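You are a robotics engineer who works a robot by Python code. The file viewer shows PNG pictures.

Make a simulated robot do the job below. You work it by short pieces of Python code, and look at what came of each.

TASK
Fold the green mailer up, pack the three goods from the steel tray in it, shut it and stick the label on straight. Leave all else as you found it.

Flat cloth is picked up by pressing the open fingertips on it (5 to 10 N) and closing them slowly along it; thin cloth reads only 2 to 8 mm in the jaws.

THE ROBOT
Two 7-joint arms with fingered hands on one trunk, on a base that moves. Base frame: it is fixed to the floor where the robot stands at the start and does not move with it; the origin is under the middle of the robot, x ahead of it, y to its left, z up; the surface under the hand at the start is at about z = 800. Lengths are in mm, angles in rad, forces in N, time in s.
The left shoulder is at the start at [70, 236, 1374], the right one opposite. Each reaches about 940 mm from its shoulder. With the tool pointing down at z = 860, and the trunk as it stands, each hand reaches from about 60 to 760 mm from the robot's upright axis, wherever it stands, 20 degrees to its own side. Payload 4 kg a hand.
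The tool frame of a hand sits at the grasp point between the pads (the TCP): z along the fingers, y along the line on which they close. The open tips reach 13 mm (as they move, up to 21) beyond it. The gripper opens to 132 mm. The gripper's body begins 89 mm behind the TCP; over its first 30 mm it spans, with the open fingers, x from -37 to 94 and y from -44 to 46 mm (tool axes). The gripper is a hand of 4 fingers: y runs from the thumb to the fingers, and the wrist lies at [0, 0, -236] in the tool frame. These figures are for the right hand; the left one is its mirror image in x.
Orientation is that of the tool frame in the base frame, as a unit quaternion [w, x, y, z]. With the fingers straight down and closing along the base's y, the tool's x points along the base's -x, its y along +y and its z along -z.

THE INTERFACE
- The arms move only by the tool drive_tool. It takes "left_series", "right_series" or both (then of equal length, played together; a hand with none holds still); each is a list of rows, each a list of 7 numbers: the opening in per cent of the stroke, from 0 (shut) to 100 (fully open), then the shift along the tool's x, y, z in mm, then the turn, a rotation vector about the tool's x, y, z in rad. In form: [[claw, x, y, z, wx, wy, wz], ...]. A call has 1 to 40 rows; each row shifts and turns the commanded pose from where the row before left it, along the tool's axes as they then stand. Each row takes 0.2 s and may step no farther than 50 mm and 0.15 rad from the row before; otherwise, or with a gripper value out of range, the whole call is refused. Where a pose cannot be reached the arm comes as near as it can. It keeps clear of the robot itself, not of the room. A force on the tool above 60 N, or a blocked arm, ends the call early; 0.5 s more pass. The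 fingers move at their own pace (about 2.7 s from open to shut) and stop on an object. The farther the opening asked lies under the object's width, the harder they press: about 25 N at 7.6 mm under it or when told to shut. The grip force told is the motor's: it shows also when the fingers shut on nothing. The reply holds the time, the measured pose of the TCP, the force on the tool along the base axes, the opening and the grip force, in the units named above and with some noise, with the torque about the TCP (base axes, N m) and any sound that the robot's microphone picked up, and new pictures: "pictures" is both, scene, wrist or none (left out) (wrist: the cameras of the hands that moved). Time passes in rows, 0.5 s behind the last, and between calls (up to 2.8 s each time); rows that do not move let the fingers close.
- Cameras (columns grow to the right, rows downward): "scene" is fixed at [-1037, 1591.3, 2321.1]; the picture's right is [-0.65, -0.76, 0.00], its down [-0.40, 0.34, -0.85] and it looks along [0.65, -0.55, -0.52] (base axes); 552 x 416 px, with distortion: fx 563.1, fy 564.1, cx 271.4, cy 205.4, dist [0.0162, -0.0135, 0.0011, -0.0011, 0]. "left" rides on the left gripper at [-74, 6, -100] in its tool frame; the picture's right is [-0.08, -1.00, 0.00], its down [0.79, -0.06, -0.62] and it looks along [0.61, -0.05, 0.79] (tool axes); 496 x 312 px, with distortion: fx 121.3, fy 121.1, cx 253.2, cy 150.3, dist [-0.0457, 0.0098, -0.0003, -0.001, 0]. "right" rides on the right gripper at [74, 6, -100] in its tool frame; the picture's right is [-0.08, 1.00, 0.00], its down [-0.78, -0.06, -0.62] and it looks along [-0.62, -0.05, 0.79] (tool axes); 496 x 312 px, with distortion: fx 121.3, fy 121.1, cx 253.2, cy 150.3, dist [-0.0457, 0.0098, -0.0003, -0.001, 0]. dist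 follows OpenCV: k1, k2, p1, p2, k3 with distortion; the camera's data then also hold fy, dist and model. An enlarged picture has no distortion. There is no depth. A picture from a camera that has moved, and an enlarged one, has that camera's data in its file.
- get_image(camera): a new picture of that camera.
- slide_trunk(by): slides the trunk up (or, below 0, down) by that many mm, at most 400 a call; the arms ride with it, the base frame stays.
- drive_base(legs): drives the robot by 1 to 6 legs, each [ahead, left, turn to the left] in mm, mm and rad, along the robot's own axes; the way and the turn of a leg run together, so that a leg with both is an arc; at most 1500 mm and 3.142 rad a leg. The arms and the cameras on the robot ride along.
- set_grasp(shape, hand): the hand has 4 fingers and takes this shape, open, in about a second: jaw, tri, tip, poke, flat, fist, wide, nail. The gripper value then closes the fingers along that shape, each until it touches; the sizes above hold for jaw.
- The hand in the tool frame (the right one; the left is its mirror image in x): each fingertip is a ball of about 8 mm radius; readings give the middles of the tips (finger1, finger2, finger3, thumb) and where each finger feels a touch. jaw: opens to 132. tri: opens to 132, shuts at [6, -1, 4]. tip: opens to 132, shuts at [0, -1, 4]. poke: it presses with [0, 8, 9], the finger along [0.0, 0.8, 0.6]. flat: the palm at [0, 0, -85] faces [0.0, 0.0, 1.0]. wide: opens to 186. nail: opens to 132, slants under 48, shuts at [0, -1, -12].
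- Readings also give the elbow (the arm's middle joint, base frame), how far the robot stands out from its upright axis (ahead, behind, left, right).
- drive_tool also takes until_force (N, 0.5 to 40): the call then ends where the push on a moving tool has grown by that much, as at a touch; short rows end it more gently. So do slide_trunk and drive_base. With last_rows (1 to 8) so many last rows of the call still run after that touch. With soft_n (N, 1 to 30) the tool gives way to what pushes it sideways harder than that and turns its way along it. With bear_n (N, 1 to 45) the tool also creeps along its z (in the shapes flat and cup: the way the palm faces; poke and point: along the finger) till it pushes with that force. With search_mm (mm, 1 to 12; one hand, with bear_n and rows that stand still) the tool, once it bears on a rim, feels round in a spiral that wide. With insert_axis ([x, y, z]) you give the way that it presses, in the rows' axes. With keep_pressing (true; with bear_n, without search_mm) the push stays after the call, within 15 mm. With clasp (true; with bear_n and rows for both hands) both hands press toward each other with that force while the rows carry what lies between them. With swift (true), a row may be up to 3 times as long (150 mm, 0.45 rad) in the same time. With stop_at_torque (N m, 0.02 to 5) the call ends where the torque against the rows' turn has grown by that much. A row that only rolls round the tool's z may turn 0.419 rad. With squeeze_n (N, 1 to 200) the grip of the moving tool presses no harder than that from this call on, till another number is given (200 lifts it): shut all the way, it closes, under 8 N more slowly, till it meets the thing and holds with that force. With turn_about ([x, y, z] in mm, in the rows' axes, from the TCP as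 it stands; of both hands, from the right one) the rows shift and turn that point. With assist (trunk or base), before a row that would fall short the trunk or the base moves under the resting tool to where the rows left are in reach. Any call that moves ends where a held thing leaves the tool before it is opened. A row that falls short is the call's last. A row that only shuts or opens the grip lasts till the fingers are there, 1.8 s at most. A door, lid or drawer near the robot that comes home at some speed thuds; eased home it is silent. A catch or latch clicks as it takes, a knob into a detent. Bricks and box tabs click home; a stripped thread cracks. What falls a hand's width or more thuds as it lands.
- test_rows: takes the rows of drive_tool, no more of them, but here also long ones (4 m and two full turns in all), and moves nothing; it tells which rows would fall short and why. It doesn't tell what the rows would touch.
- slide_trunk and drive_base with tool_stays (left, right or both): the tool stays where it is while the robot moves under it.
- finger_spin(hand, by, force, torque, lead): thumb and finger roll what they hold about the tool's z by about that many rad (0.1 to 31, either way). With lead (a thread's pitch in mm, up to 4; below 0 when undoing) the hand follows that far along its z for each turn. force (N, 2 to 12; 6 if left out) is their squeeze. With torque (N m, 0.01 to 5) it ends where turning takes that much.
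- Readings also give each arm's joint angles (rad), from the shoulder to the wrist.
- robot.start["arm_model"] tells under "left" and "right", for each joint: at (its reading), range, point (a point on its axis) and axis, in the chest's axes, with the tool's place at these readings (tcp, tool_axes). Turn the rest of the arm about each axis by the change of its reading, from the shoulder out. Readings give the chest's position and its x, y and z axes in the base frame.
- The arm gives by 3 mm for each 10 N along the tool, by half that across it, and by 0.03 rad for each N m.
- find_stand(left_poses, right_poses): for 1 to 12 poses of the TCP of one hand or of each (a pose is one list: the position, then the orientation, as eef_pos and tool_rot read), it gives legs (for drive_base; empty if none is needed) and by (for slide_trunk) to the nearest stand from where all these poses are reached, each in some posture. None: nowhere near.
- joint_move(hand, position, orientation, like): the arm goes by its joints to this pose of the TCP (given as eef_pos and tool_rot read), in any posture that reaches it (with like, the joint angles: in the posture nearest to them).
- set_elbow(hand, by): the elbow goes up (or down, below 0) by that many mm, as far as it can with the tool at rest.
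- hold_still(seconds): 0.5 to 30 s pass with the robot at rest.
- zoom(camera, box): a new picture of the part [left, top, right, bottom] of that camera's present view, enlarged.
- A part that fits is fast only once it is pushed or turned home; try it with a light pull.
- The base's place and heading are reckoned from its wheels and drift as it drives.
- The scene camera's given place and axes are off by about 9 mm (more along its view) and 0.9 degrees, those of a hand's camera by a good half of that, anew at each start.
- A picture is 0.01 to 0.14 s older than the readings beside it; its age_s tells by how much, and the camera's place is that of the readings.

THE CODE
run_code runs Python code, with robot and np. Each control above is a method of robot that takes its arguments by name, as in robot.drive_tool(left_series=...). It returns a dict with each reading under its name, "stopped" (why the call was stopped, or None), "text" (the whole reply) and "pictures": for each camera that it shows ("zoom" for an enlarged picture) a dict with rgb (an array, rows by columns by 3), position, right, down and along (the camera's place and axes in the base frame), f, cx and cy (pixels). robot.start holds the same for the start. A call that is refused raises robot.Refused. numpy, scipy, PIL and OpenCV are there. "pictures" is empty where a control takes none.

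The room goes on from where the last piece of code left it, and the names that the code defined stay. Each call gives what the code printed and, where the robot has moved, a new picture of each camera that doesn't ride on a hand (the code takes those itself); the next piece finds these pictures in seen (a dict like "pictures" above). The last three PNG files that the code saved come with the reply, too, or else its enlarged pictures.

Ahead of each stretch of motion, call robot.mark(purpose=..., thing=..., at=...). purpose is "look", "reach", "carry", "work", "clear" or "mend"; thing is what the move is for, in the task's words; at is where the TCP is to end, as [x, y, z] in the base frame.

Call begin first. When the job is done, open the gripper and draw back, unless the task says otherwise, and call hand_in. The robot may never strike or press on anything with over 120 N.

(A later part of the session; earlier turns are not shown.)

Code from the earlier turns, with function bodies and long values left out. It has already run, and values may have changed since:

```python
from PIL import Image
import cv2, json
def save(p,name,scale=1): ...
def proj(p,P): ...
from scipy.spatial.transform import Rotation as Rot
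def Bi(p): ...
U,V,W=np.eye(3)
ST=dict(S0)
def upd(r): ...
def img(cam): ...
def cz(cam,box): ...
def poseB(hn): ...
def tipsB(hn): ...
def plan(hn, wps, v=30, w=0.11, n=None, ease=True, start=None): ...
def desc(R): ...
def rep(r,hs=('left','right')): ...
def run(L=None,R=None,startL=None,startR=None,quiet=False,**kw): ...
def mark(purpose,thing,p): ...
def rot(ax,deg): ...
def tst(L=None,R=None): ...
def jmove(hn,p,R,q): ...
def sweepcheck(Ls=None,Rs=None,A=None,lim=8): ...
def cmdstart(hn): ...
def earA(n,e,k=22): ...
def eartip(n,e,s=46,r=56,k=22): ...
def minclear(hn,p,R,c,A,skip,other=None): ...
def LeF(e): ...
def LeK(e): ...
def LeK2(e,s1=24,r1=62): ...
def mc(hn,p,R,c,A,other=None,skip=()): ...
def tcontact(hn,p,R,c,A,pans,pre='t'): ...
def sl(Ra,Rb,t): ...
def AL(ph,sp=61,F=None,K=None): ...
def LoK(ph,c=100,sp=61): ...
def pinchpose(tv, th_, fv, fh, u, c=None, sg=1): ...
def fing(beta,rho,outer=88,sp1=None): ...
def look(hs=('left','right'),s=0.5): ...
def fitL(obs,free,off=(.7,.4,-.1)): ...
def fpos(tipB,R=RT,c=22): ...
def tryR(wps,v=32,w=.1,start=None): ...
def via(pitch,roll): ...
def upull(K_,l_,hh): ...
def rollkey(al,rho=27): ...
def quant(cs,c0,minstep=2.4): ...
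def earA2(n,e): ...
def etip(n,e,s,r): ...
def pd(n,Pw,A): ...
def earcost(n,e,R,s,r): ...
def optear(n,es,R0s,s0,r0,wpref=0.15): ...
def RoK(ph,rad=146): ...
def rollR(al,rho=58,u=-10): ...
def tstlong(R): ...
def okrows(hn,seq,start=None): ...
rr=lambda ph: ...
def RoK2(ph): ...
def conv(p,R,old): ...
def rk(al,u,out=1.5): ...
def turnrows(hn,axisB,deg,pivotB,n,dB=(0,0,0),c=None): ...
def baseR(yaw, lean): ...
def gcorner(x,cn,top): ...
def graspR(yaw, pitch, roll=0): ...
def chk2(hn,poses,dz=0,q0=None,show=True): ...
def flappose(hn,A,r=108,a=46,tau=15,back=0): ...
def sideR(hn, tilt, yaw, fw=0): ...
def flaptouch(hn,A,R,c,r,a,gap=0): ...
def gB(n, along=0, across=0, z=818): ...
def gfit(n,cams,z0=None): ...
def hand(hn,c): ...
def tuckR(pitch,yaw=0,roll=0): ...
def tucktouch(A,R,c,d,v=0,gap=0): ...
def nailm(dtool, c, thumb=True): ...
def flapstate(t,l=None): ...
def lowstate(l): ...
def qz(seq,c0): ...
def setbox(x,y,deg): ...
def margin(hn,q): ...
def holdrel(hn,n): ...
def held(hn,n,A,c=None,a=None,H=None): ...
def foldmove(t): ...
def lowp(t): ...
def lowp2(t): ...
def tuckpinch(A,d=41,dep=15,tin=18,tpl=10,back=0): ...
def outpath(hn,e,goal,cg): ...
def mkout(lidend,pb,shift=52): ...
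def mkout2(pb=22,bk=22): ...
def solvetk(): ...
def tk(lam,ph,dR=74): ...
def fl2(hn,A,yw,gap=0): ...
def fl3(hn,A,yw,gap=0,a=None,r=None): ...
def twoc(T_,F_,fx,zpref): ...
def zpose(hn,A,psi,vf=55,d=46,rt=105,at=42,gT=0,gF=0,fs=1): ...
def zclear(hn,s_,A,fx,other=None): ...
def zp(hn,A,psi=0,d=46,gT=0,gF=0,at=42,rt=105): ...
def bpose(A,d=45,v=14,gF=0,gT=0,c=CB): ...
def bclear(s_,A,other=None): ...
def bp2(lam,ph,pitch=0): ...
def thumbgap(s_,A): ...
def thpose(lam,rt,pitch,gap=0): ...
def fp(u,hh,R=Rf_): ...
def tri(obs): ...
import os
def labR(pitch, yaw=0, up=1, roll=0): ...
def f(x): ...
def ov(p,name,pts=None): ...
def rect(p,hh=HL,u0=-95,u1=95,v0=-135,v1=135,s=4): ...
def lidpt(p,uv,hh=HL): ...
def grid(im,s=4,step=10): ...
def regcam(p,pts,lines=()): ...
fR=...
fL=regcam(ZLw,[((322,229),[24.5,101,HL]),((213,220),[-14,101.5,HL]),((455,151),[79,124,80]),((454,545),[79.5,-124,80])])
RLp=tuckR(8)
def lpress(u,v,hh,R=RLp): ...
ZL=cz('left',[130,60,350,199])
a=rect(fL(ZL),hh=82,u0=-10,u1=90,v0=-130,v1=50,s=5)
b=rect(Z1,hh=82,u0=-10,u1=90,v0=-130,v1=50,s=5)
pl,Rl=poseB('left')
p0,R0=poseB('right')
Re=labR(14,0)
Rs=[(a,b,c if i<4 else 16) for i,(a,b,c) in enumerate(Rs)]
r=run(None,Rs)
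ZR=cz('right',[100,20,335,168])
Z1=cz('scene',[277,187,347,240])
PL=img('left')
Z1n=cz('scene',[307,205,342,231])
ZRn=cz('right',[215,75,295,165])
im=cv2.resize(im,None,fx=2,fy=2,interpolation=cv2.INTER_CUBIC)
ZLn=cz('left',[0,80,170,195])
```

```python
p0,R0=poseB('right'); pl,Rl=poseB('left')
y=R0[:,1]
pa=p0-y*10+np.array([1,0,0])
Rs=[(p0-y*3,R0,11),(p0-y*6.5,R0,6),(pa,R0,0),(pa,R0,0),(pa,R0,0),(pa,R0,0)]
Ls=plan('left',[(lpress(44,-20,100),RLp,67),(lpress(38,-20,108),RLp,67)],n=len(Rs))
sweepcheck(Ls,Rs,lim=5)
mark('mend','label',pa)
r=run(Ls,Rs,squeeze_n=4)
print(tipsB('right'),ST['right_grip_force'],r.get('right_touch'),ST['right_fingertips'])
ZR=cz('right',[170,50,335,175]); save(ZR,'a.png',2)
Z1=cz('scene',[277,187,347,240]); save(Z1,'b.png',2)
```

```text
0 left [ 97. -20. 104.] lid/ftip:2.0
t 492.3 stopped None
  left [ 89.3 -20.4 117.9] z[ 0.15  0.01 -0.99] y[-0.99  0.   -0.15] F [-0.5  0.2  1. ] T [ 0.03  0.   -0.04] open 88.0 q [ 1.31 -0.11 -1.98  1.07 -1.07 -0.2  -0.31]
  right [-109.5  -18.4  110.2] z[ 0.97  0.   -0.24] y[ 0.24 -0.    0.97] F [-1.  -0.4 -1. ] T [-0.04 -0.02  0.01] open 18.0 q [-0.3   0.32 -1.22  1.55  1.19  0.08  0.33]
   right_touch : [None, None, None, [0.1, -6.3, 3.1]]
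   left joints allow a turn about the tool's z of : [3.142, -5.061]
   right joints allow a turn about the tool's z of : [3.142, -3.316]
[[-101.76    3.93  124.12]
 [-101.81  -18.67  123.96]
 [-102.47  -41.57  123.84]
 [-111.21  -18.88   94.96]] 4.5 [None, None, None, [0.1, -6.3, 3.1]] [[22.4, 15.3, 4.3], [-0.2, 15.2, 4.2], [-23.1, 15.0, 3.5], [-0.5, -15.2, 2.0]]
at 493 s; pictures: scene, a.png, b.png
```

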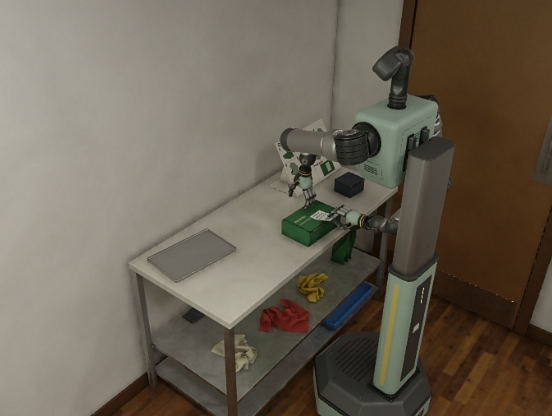

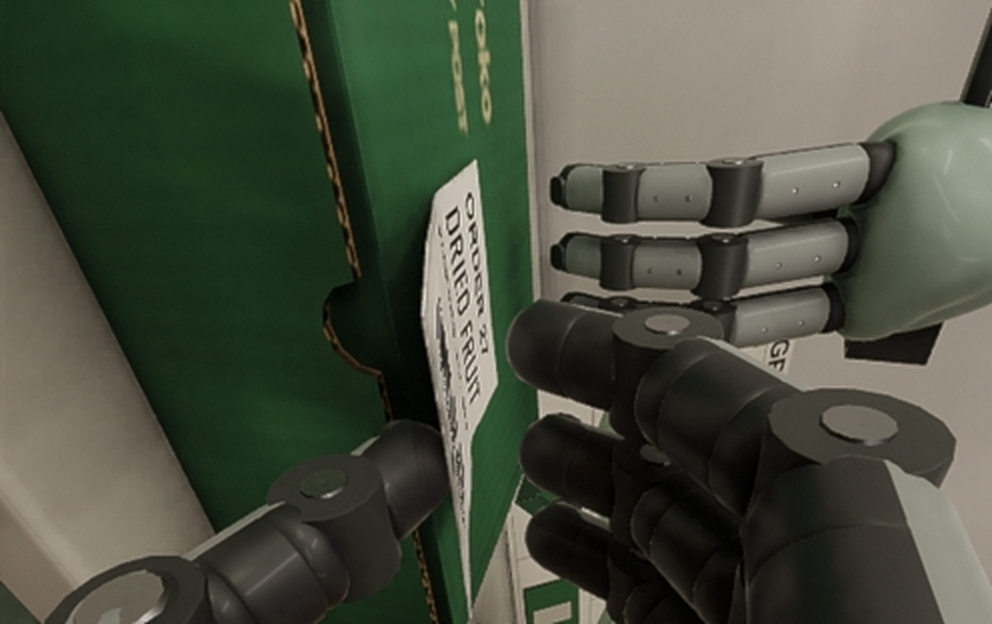

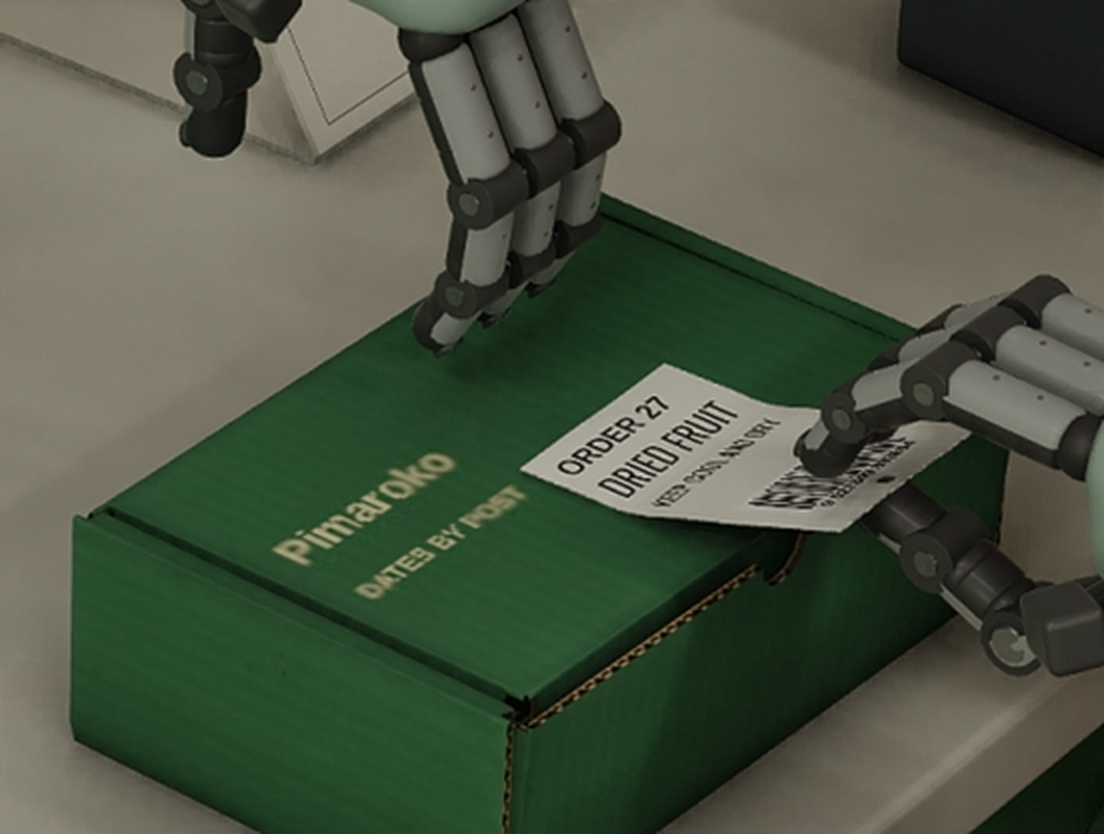

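```python
r=upd(robot.drive_tool(right_series=[[0,0,0,0,0,0,0]]*4,squeeze_n=6)); rep(r,['right'])
print(tipsB('right'),ST['right_grip_force'],r.get('right_touch'),ST['right_fingertips'])
ZR=cz('right',[170,50,335,175]); save(ZR,'a.png',2)
Z1=cz('scene',[277,187,347,240]); save(Z1,'b.png',2)
```

```text
t 496.4 stopped None
  right [-109.1  -18.2  110.1] z[ 0.97  0.   -0.24] y[ 0.24 -0.    0.97] F [ 1.2 -0.3  0.2] T [-0.02  0.   -0.05] open 7.6 q [-0.3   0.32 -1.22  1.55  1.19  0.08  0.33]
   left_mean force : [0.08, 0.16, -0.19]
   right_mean force : [0.76, 0.16, -0.29]
   right_touch : [None, None, None, [0.5, -0.2, 3.1]]
   right joints allow a turn about the tool's z of : [3.142, -3.316]
[[-103.09    4.88  118.08]
 [-102.88  -18.02  117.74]
 [-103.42  -41.13  118.93]
 [-109.51  -17.27  100.84]] 6.3 [None, None, None, [0.5, -0.2, 3.1]] [[23.1, 9.1, 4.0], [0.2, 8.9, 4.2], [-22.9, 10.0, 3.3], [0.9, -9.1, 1.8]]
at 497 s; pictures: scene, a.png, b.png
```

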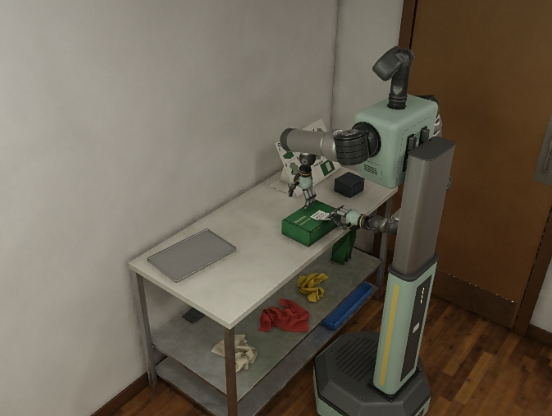

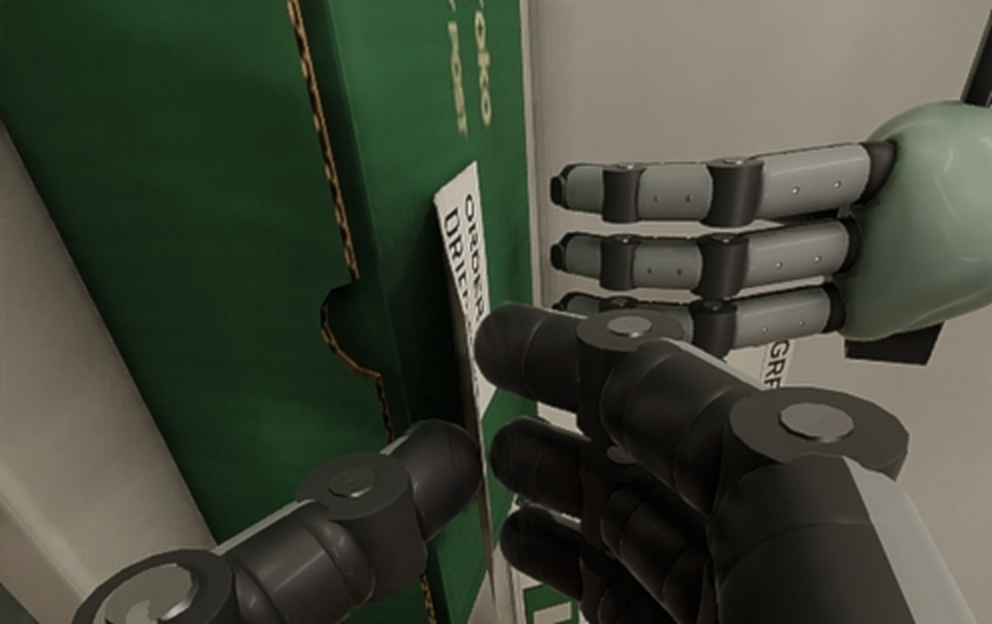

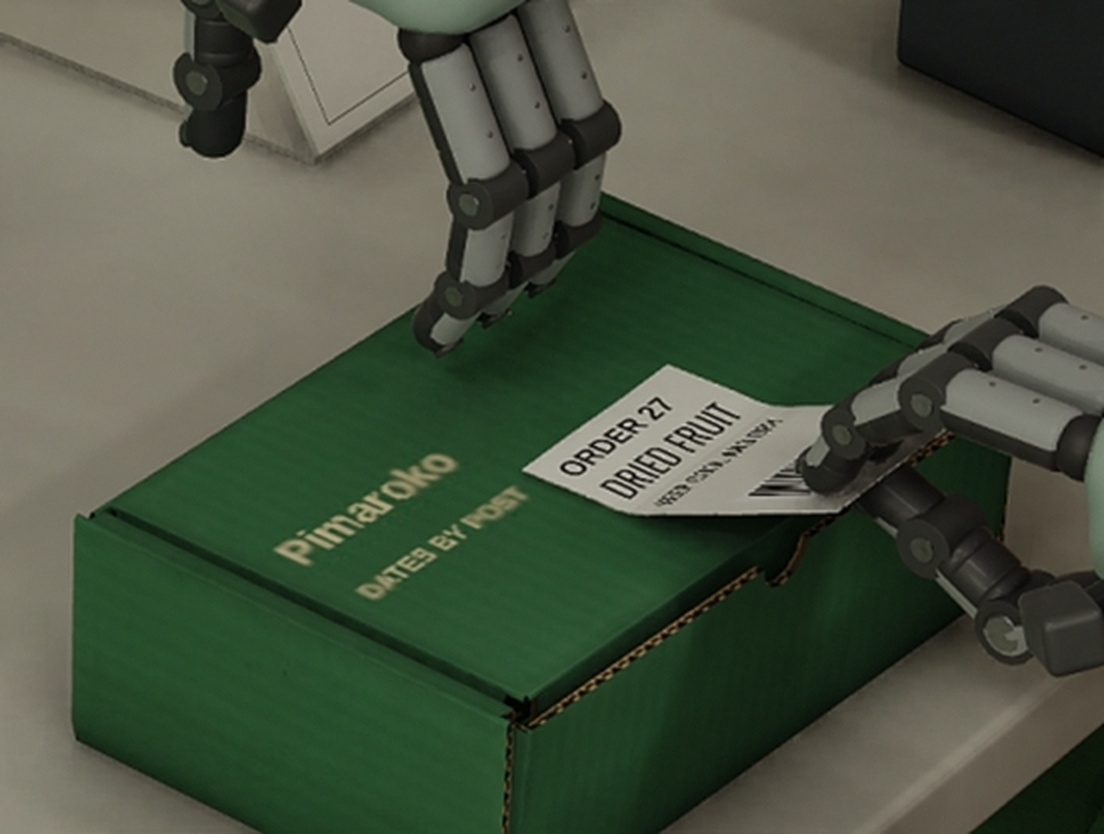

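```python
Z1n2=cz('scene',[307,205,342,231])
A_=cv2.cvtColor(np.asarray(Z1n['rgb']).astype(np.uint8),cv2.COLOR_RGB2GRAY).astype(np.float32); B_=cv2.cvtColor(np.asarray(Z1n2['rgb']).astype(np.uint8),cv2.COLOR_RGB2GRAY).astype(np.float32)
def shift(A_,B_,x0,y0,x1,y1,m=12):
    T=A_[y0:y1,x0:x1]; xa,ya=max(0,x0-m),max(0,y0-m); S=B_[ya:y1+m,xa:x1+m]; c=cv2.matchTemplate(S,T,cv2.TM_CCOEFF_NORMED); j,i=np.unravel_index(c.argmax(),c.shape); return (xa+i-x0,ya+j-y0,round(float(c.max()),2))
print('mm/px',2750/Z1n['f'])
for nm,b in dict(post=(2,200,45,245),order=(80,125,180,195),notch=(262,270,330,310),wall=(150,320,230,375),spine=(290,5,380,40),corner=(15,395,120,415)).items(): print(nm,shift(A_,B_,*b))
save(Z1n2,'a.png',2)
print(sorted(os.listdir('pics'))[-8:])
```

```text
mm/px 0.3118797845194216
post (np.int64(3), np.int64(1), 0.99)
order (np.int64(4), np.int64(2), 0.98)
notch (np.int64(2), np.int64(2), 0.95)
wall (np.int64(1), np.int64(2), 0.98)
spine (np.int64(0), np.int64(0), 0.99)
corner (np.int64(0), np.int64(2), 0.98)
['883_zoom.json', '883_zoom.png', '884_zoom.json', '884_zoom.png', '885_scene.json', '885_scene.png', '886_zoom.json', '886_zoom.png']
at 497 s; pictures: a.png
```

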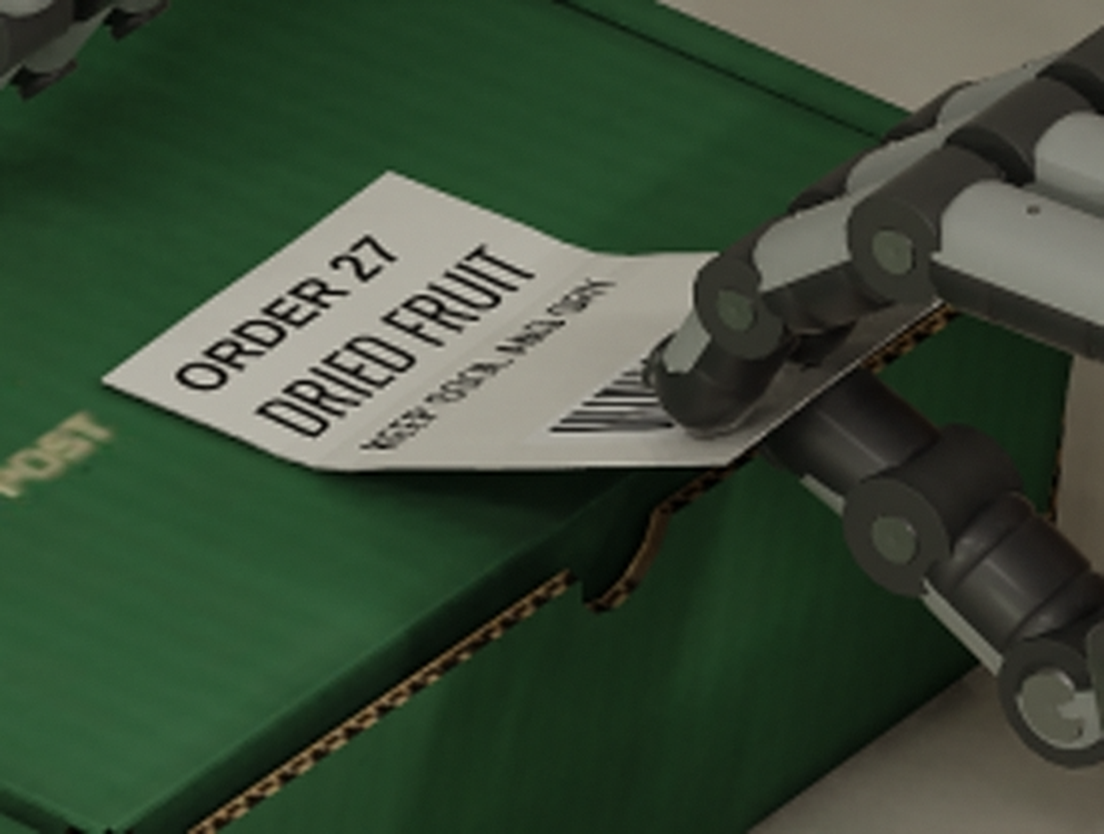

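```python
tg=lpress(15,-20,86)
Ls=plan('left',[(lpress(19,-20,100),RLp,67),(tg,RLp,67)],v=6,ease=False)
mark('mend','label',tg)
r=run(Ls,None,until_force=2.5,squeeze_n=200); print(tipsB('left'),r.get('left_touch'))
r=upd(robot.drive_tool(right_series=[[0,0,0,0,0,0,0]]*3,squeeze_n=9)); rep(r,['right'])
print(ST['right_grip_force'],r.get('right_touch'),ST['right_fingertips'])
ZR=cz('right',[170,50,335,175]); save(ZR,'a.png',2)
Z1=cz('scene',[277,187,347,240]); save(Z1,'b.png',2)
```

```text
t 498.7 stopped stopped in row 6 (left hand): the force on the tool changed by as much as was asked; the commanded pose now lies on the row's line, as far along as the tool got
  left [ 67.2 -20.  101.6] z[ 0.14  0.   -0.99] y[-0.99  0.   -0.14] F [0.6 1.  0. ] T [0.   0.   0.02] open 87.9 q [ 1.27 -0.1  -1.99  1.11 -1.06 -0.24 -0.28]
  right [-109.5  -18.2  110.3] z[ 0.97  0.   -0.24] y[ 0.24 -0.    0.97] F [ 0.6 -0.2  0.5] T [0.   0.01 0.01] open 0.3 q [-0.3   0.32 -1.22  1.55  1.2   0.08  0.33]
   right_touch : [None, [0.0, 1.4, 3.8], None, [-0.2, 1.2, 3.5]]
   left joints allow a turn about the tool's z of : [3.142, -5.061]
   stopped in row 6 (left hand) : the force on the tool changed by as much as was asked; the commanded pose now lies on the row's line, as far along as the tool got
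[[ 16.27   3.65  89.32]
 [ 16.68 -19.45  89.59]
 [ 16.13 -43.54  88.81]
 [121.13 -20.4  105.82]] None
t 499.4 stopped None
  right [-109.3  -18.4  110.1] z[ 0.97  0.   -0.24] y[ 0.24 -0.    0.97] F [ 0.5  0.1 -0.4] T [-0.03  0.04 -0.04] open 0.3 q [-0.3   0.32 -1.22  1.55  1.19  0.08  0.33]
   left_mean force : [-0.27, 0.09, -0.47]
   right_mean force : [0.13, -0.06, 0.21]
   right_touch : [None, [-0.4, 1.6, 4.3], [-18.0, 1.4, 2.5], [-0.5, 2.1, 3.4]]
   right joints allow a turn about the tool's z of : [3.142, -3.316]
9.1 [None, [-0.4, 1.6, 4.3], [-18.0, 1.4, 2.5], [-0.5, 2.1, 3.4]] [[23.3, 1.6, 3.4], [0.6, 8.9, 5.8], [-23.2, 4.1, 3.7], [0.4, -5.9, 2.2]]
at 499 s; pictures: scene, a.png, b.png
```

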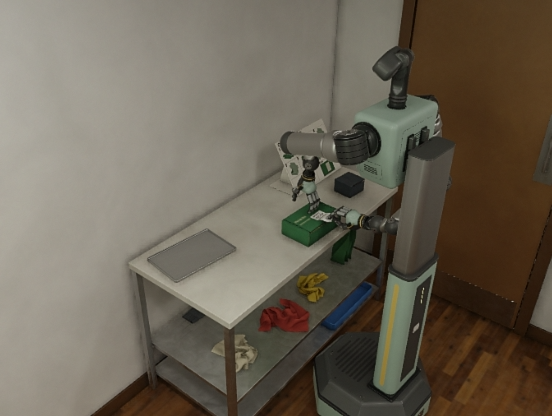

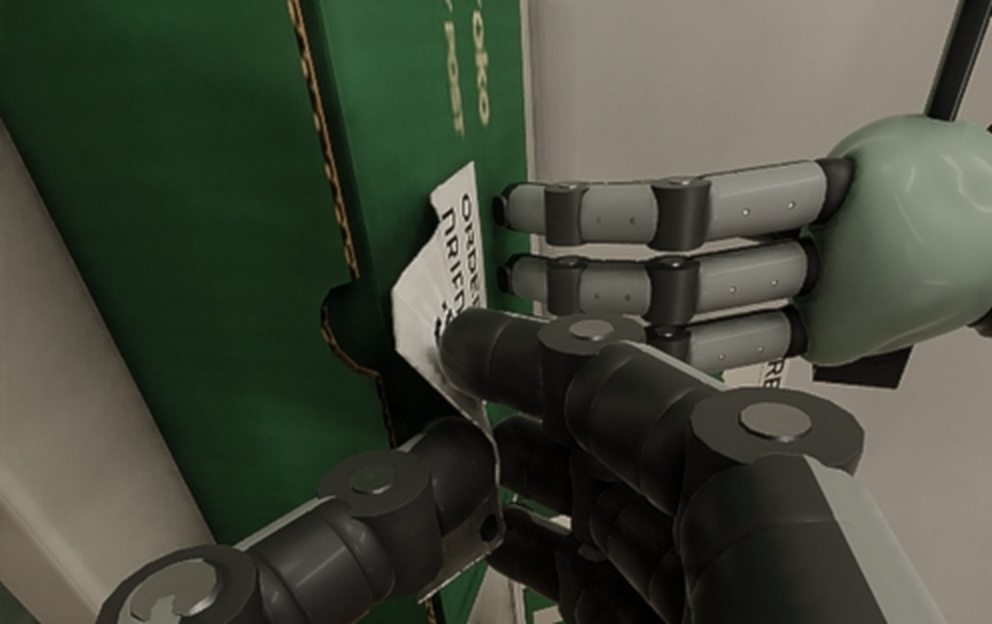

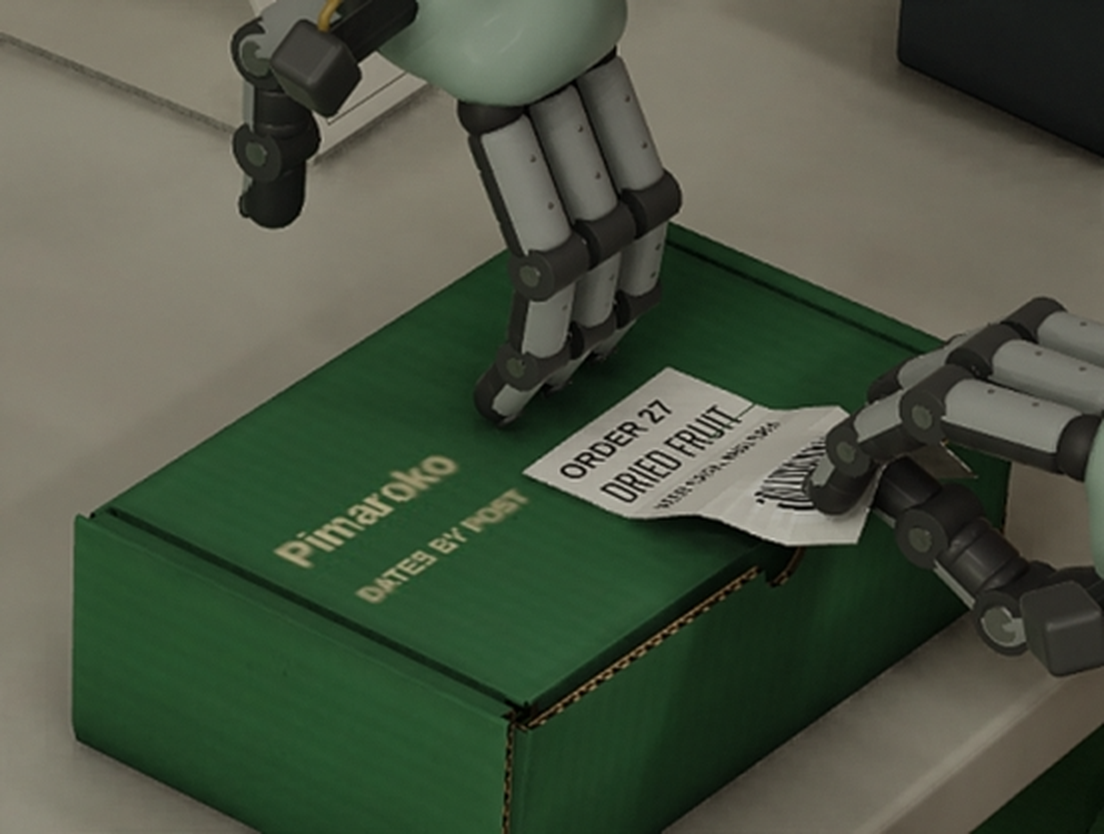

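```python
p0,R0=poseB('right')
wp=[(p0+[10,0,11],R0,0),(p0+[21,0,22],R0,0),(p0+[22,0,38],labR(12,0),0),(p0+[26,0,52],labR(10,0),0)]
Rs=plan('right',wp,v=7,w=0.05); print(len(Rs),tst(None,Rs)); sweepcheck(None,Rs,lim=6)
mark('mend','label',wp[-1][0])
r=run(None,Rs,until_force=6)
print(ST['right_grip_force'],r.get('right_touch'),r.get('left_touch'))
ZR=cz('right',[150,40,335,175]); save(ZR,'a.png',2)
Z1=cz('scene',[277,187,347,240]); save(Z1,'b.png',2)
PL=img('left'); save(PL,'c.png',2)
```

```text
12 every row is in reach
t 502.6 stopped None
  left [ 67.2 -20.4 101.9] z[ 0.14  0.   -0.99] y[-0.99  0.   -0.14] F [-0.8 -0.3  0.9] T [-0.02 -0.01  0.  ] open 87.9 q [ 1.27 -0.1  -1.99  1.11 -1.06 -0.24 -0.28]
  right [-83.3 -18.1 160.6] z[ 0.98 -0.01 -0.18] y[ 0.18 -0.    0.98] F [-0.1 -0.2 -0.7] T [ 0.03 -0.01 -0.02] open 0.3 q [-0.28  0.35 -1.22  1.7   1.2   0.07  0.22]
   right_touch : [None, [0.1, 2.4, 3.1], [-15.9, 0.4, 3.0], [0.3, 2.3, 3.8]]
   right joints allow a turn about the tool's z of : [3.142, -3.316]
8.5 [None, [0.1, 2.4, 3.1], [-15.9, 0.4, 3.0], [0.3, 2.3, 3.8]] None
at 503 s; pictures: scene, a.png, b.png, c.png
```

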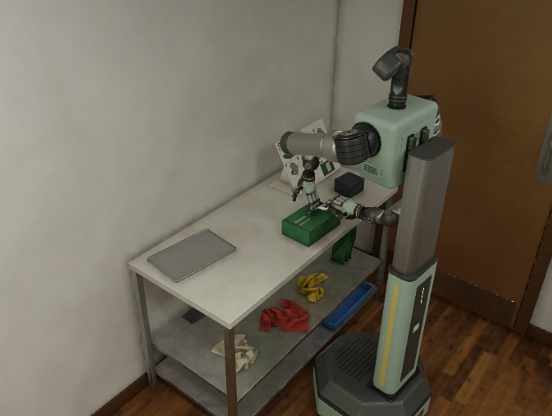

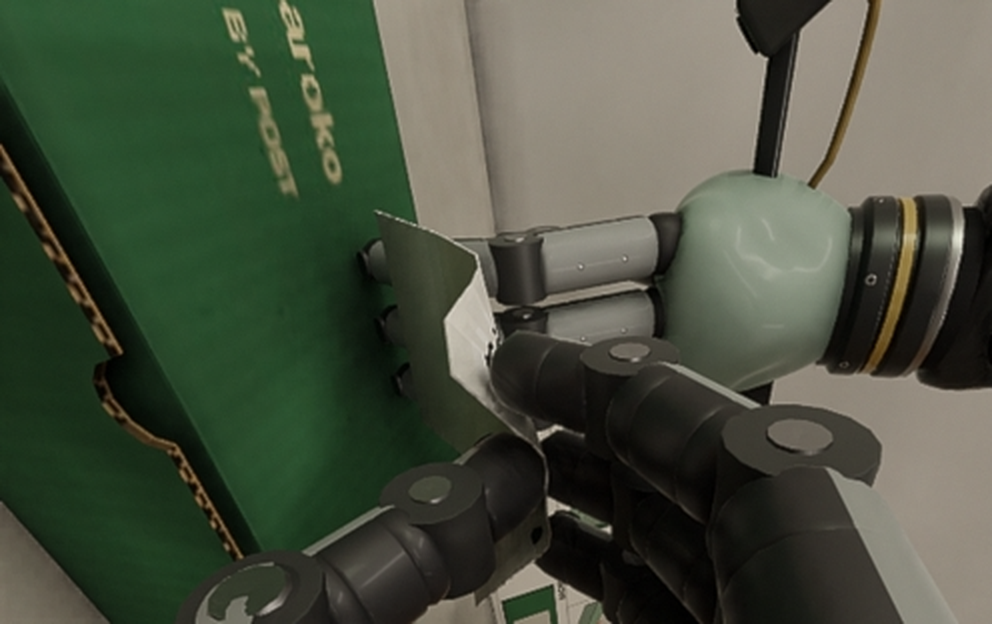

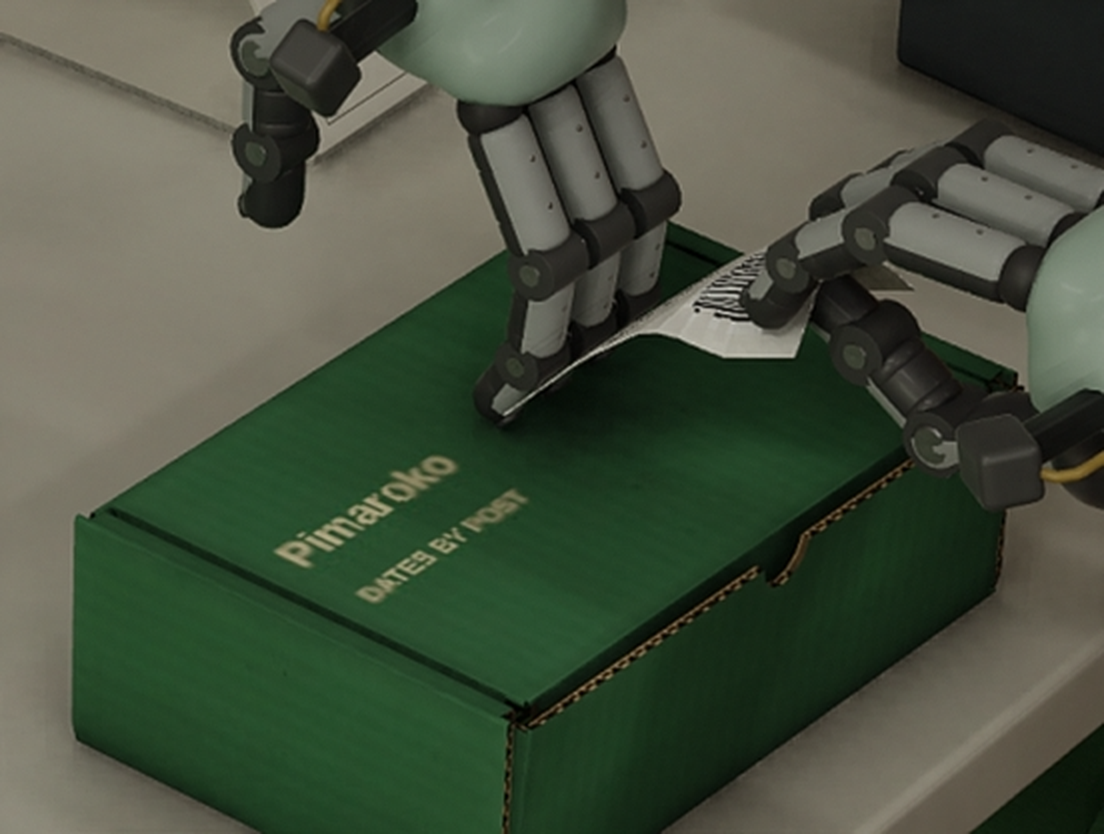

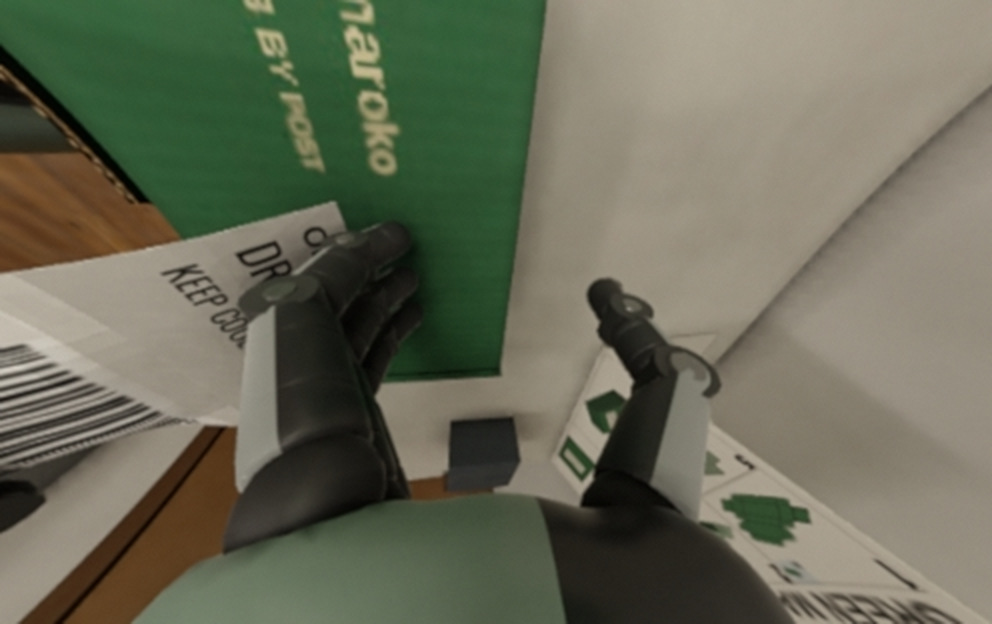

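```python
o2=lidpt(Z1,(445,465),80.2); print('o2',o2,'corner',lidpt(Z1,(76,515),80.2),lidpt(Z1,(511,716),80.2),lidpt(Z1,(1017,372),80.2))
ZLn=cz('left',[130,70,230,140]); save(ZLn,'a.png',2)
ZRn=cz('right',[205,85,275,165]); im=np.asarray(ZRn['rgb']).astype(np.uint8); im=cv2.resize(im,None,fx=2,fy=2,interpolation=cv2.INTER_CUBIC); Image.fromarray((255*(im/255.)**.6).astype(np.uint8)).save('b.png')
P,e=tri([(Z1,(502,417)),(fL(PL),(333,202)),(fR(ZR),(373,210))]); pr,Rr=poseB('right'); print(Bi(P),e,(Bi(P)-pr)@Rr)
print(tipsB('left'))
```

```text
o2 [15.01 30.71 80.2 ] corner [ 80.18 123.32  80.2 ] [-79.09 121.51  80.2 ] [ -83.46 -123.4    80.2 ]
[ 0.74 21.48 99.97] [1.4, 2.9, 1.7] [ 40.2  -44.94  93.14]
[[ 16.3    3.24  89.62]
 [ 16.71 -19.86  89.89]
 [ 16.16 -43.96  89.11]
 [121.17 -20.81 106.12]]
at 503 s; pictures: a.png, b.png
```

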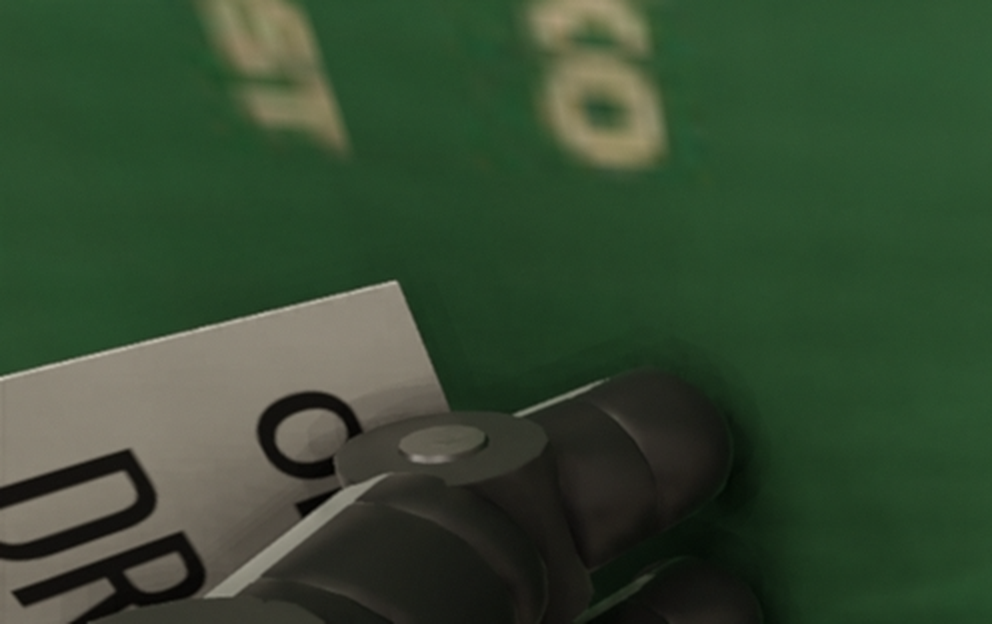

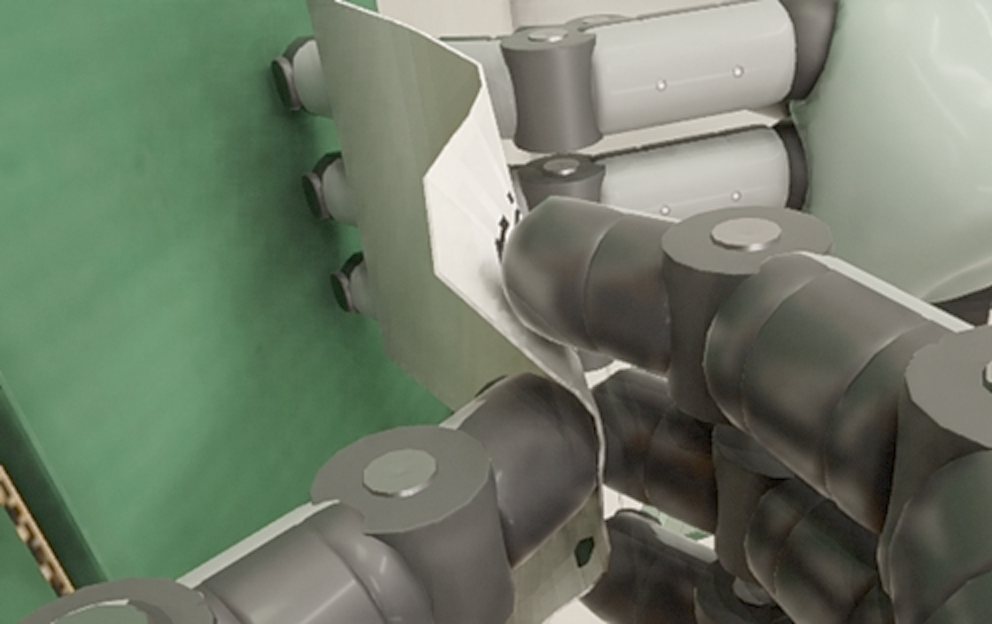

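```python
p0,R0=poseB('right')
Ls=plan('left',[(lpress(30,-20,95),RLp,67),(lpress(46,-20,114),RLp,67),(lpress(48,-20,124),RLp,67)],n=7)
p1=np.array([-41.5,-18,148.]); R1=rot(U,-4)@labR(10,0)
Rs=[(p0,R0,0)]*2+plan('right',[(p0+[22,0,-2],None,0),(p1,R1,0)],n=8)
Ls+=[Ls[-1]]*(len(Rs)-len(Ls))
sweepcheck(Ls,Rs,lim=8); print(tst(Ls,Rs))
mark('mend','label',p1)
r=run(Ls,Rs)
ZR=cz('right',[150,40,335,157]); save(ZR,'a.png',2)
Z1=cz('scene',[277,187,347,240]); save(Z1,'b.png',2)
ZL=cz('left',[150,60,350,186]); save(ZL,'c.png',2)
```

```text
0 left [ 70. -20. 103.] lid/ftip:0.7
1 left [ 77. -20. 105.] lid/ftip:3.4
every row is in reach
t 504.9 stopped None
  left [ 99.1 -20.9 136.8] z[ 0.14 -0.01 -0.99] y[-0.99 -0.   -0.14] F [ 0.2 -0.   0.2] T [ 0.04 -0.01 -0.01] open 87.9 q [ 1.33 -0.09 -1.95  1.08 -1.1  -0.18 -0.32]
  right [-44.6 -17.9 148.5] z[ 0.98 -0.01 -0.18] y[0.18 0.07 0.98] F [-0.5 -0.3  0.2] T [-0.01  0.    0.01] open 0.3 q [-0.2   0.32 -1.19  1.61  1.17  0.02  0.2 ]
   right_touch : [None, [0.7, 2.1, 4.3], [-17.1, 0.4, 3.1], [-1.7, 1.2, 3.8]]
   left joints allow a turn about the tool's z of : [3.142, -4.887]
   right joints allow a turn about the tool's z of : [3.142, -3.316]
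at 505 s; pictures: scene, a.png, b.png, c.png
```

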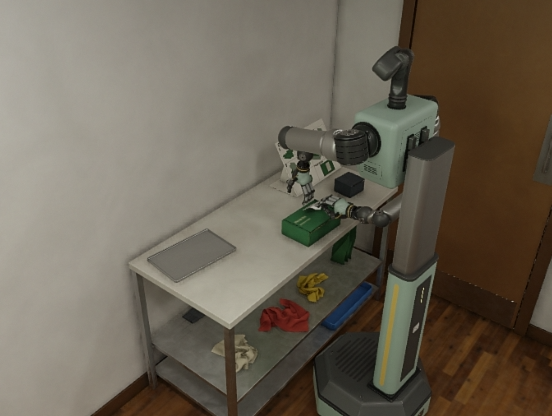

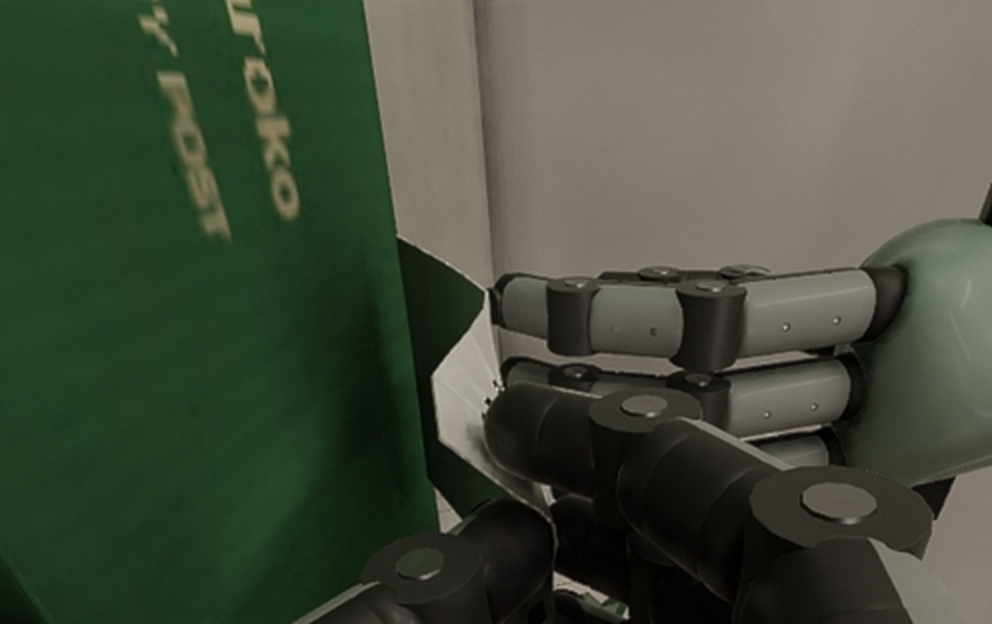

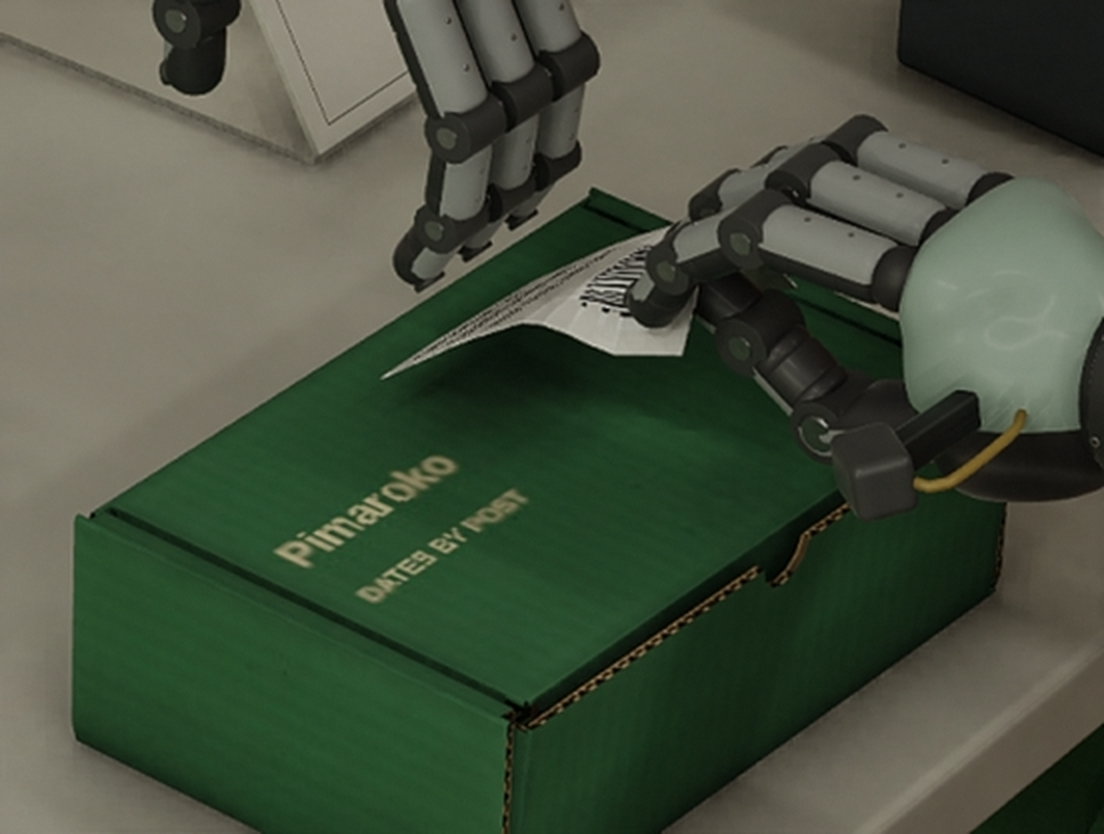

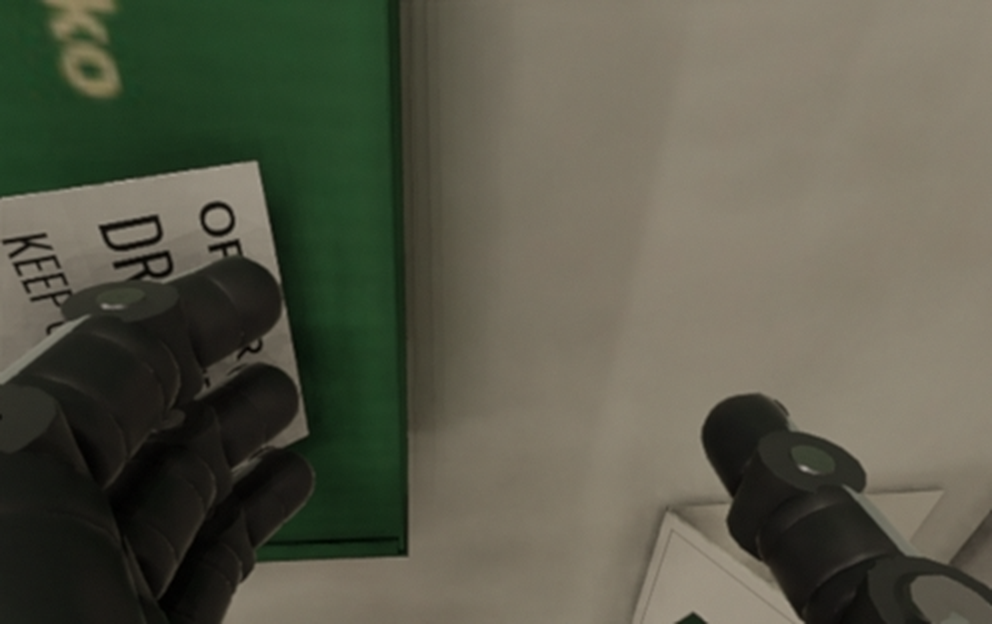

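```python
for nm,o in [('farL',[(Z1,(381,379)),(fL(ZL),(257,161)),(fR(ZR),(397,235))]),('farL',[(fL(ZL),(257,161)),(fR(ZR),(397,235))]),('farR',[(fR(ZR),(428,476)),(fL(ZL),(308,436))])]:
    P,e=tri(o); print(nm,Bi(P).round(1),e,((proj(Z1,P)[0]+.5)*2-.5).round())
print('back edge',[lidpt(fL(ZL),a,80).round(1) for a in [(398,0),(404,300),(408,555)]],'o',lidpt(fL(ZL),(92,68),80.2).round(1))
print('back edge scene',[lidpt(Z1,a,80.5).round(1) for a in [(115,503),(380,329),(578,200)]])
print('corners',[lidpt(Z1,a,80.2).round(1) for a in [(76,515),(594,187),(511,716)]])
print('right cam o',lidpt(fR(ZR),(285,197),80.2),[lidpt(fR(ZR),a,80.3).round(1) for a in [(362,0),(395,232)]])
```

```text
farL [47.9 19.2 92.3] [1.2, 2.5, 1.6] [382. 375.]
farL [47.8 18.9 93.3] [1.9, 1.9] [384. 373.]
farR [ 48.2 -56.1  91.6] [1.5, 1.5] [535. 277.]
back edge [array([77.9, 45.9, 80. ]), array([ 76.9, -20.1,  80. ]), array([  74.8, -127.1,   80. ])] o [15.5 30.  80.2]
back edge scene [array([ 75.4, 111.2,  80.5]), array([ 75.9, -15.7,  80.5]), array([  76. , -115.3,   80.5])]
corners [array([ 80.2, 123.3,  80.2]), array([  77.2, -125.2,   80.2]), array([-79.1, 121.5,  80.2])]
right cam o [16.52 33.33 80.2 ] [array([77.4, 71. , 80.3]), array([76.1, 16.9, 80.3])]
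at 505 s; pictures: none, as the robot has not moved
```

```python
p0,R0=poseB('right'); E0=np.array([48,-18.5,92.]); Q=rot(W,-1.2)@rot(U,-1.2); OFF=np.array([2.5,.6,1.8])
def atE(E): return np.array(E)+Q@(p0+OFF-E0)-OFF
R1=Q@R0; pA=atE([55,-21.5,85]); pB=atE([55,-21.5,81])
pinB=pB+4*R1[:,2]; EF=np.array([55,-21.5,81])-OFF
print(pA,pB,pinB-EF)
vB=rot(W,-1.2)@V
Rs=[(p0+(pA-p0)*t,sl(R0,R1,t) if False else R0@Rot.from_rotvec(Rot.from_matrix(R0.T@R1).as_rotvec()*t).as_matrix(),0) for t in (.4,.8,1)]+[(pB,R1,0)]
d0=pinB-EF; a0=np.arctan2(d0[2],-d0[0]); r0=np.hypot(d0[0],d0[2]); a1=np.arctan2(32,97); r1=np.hypot(32,97)
for t in (.15,.35,.55,.75,.92,1):
    a=a0+(a1-a0)*t; rr_=r0+(r1-r0)*t; Rt=rot(vB,14*t)@R1
    pin=EF+np.array([-rr_*np.cos(a),d0[1]+(2.8-d0[1])*t,rr_*np.sin(a)]); Rs.append((pin-4*Rt[:,2],Rt,0))
pl,Rl=poseB('left')
Ls=[(pl,RLp,67)]*3+plan('left',[(lpress(40,-21,110),RLp,67),(lpress(38,-21.5,100),RLp,67)],n=len(Rs)-3)
for a in Rs: print(a[0].round(1),desc(a[1]))
sweepcheck(Ls,Rs,lim=8); print(tst(Ls,Rs))
mark('mend','label',Rs[-1][0])
r=run(Ls,Rs)
ZR=cz('right',[150,40,335,157]); save(ZR,'a.png',2)
Z1=cz('scene',[277,187,347,240]); save(Z1,'b.png',2)
ZL=cz('left',[130,60,350,199]); save(ZL,'c.png',2)
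```

```text
[-37.5  -17.82 141.46] [-37.5  -17.82 137.46] [-86.06   4.13  57.56]
[-41.7 -17.9 145.7] z[ 0.98 -0.02 -0.18] y[0.18 0.07 0.98]
[-38.9 -17.8 142.9] z[ 0.98 -0.03 -0.18] y[0.18 0.08 0.98]
[-37.5 -17.8 141.5] z[ 0.98 -0.04 -0.18] y[0.18 0.08 0.98]
[-37.5 -17.8 137.5] z[ 0.98 -0.04 -0.18] y[0.18 0.08 0.98]
[-39.6 -18.  134. ] z[ 0.98 -0.04 -0.21] y[0.21 0.08 0.97]
[-42.1 -18.3 129.2] z[ 0.97 -0.04 -0.26] y[0.26 0.08 0.96]
[-44.3 -18.6 124.2] z[ 0.95 -0.04 -0.31] y[0.31 0.08 0.95]
[-46.2 -18.8 119.2] z[ 0.94 -0.04 -0.35] y[0.35 0.08 0.93]
[-47.6 -19.1 114.9] z[ 0.92 -0.03 -0.39] y[0.39 0.08 0.92]
[-48.1 -19.2 112.8] z[ 0.91 -0.03 -0.41] y[0.41 0.08 0.91]
8 right [-48. -19. 115.] lid/t1:7.8
9 right [-48. -19. 113.] lid/t1:6.2 tuck/t1:7.7
every row is in reach
t 507.4 stopped None
  left [ 87.6 -22.3 111.9] z[ 0.13  0.   -0.99] y[-0.99  0.   -0.13] F [-1.  -0.6 -0.1] T [-0.03  0.01  0.04] open 87.9 q [ 1.29 -0.11 -1.97  1.04 -1.07 -0.19 -0.34]
  right [-45.1 -19.9 113.7] z[ 0.91 -0.03 -0.4 ] y[0.41 0.08 0.91] F [0.1 0.3 0.1] T [-0.01  0.01  0.01] open 0.3 q [-0.21  0.32 -1.14  1.69  1.09 -0.25  0.12]
   right_touch : [None, [-0.6, 1.9, 4.6], None, [-0.6, 1.3, 4.1]]
   left joints allow a turn about the tool's z of : [3.142, -5.061]
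   right joints allow a turn about the tool's z of : [3.142, -3.316]
at 507 s; pictures: scene, a.png, b.png, c.png
```

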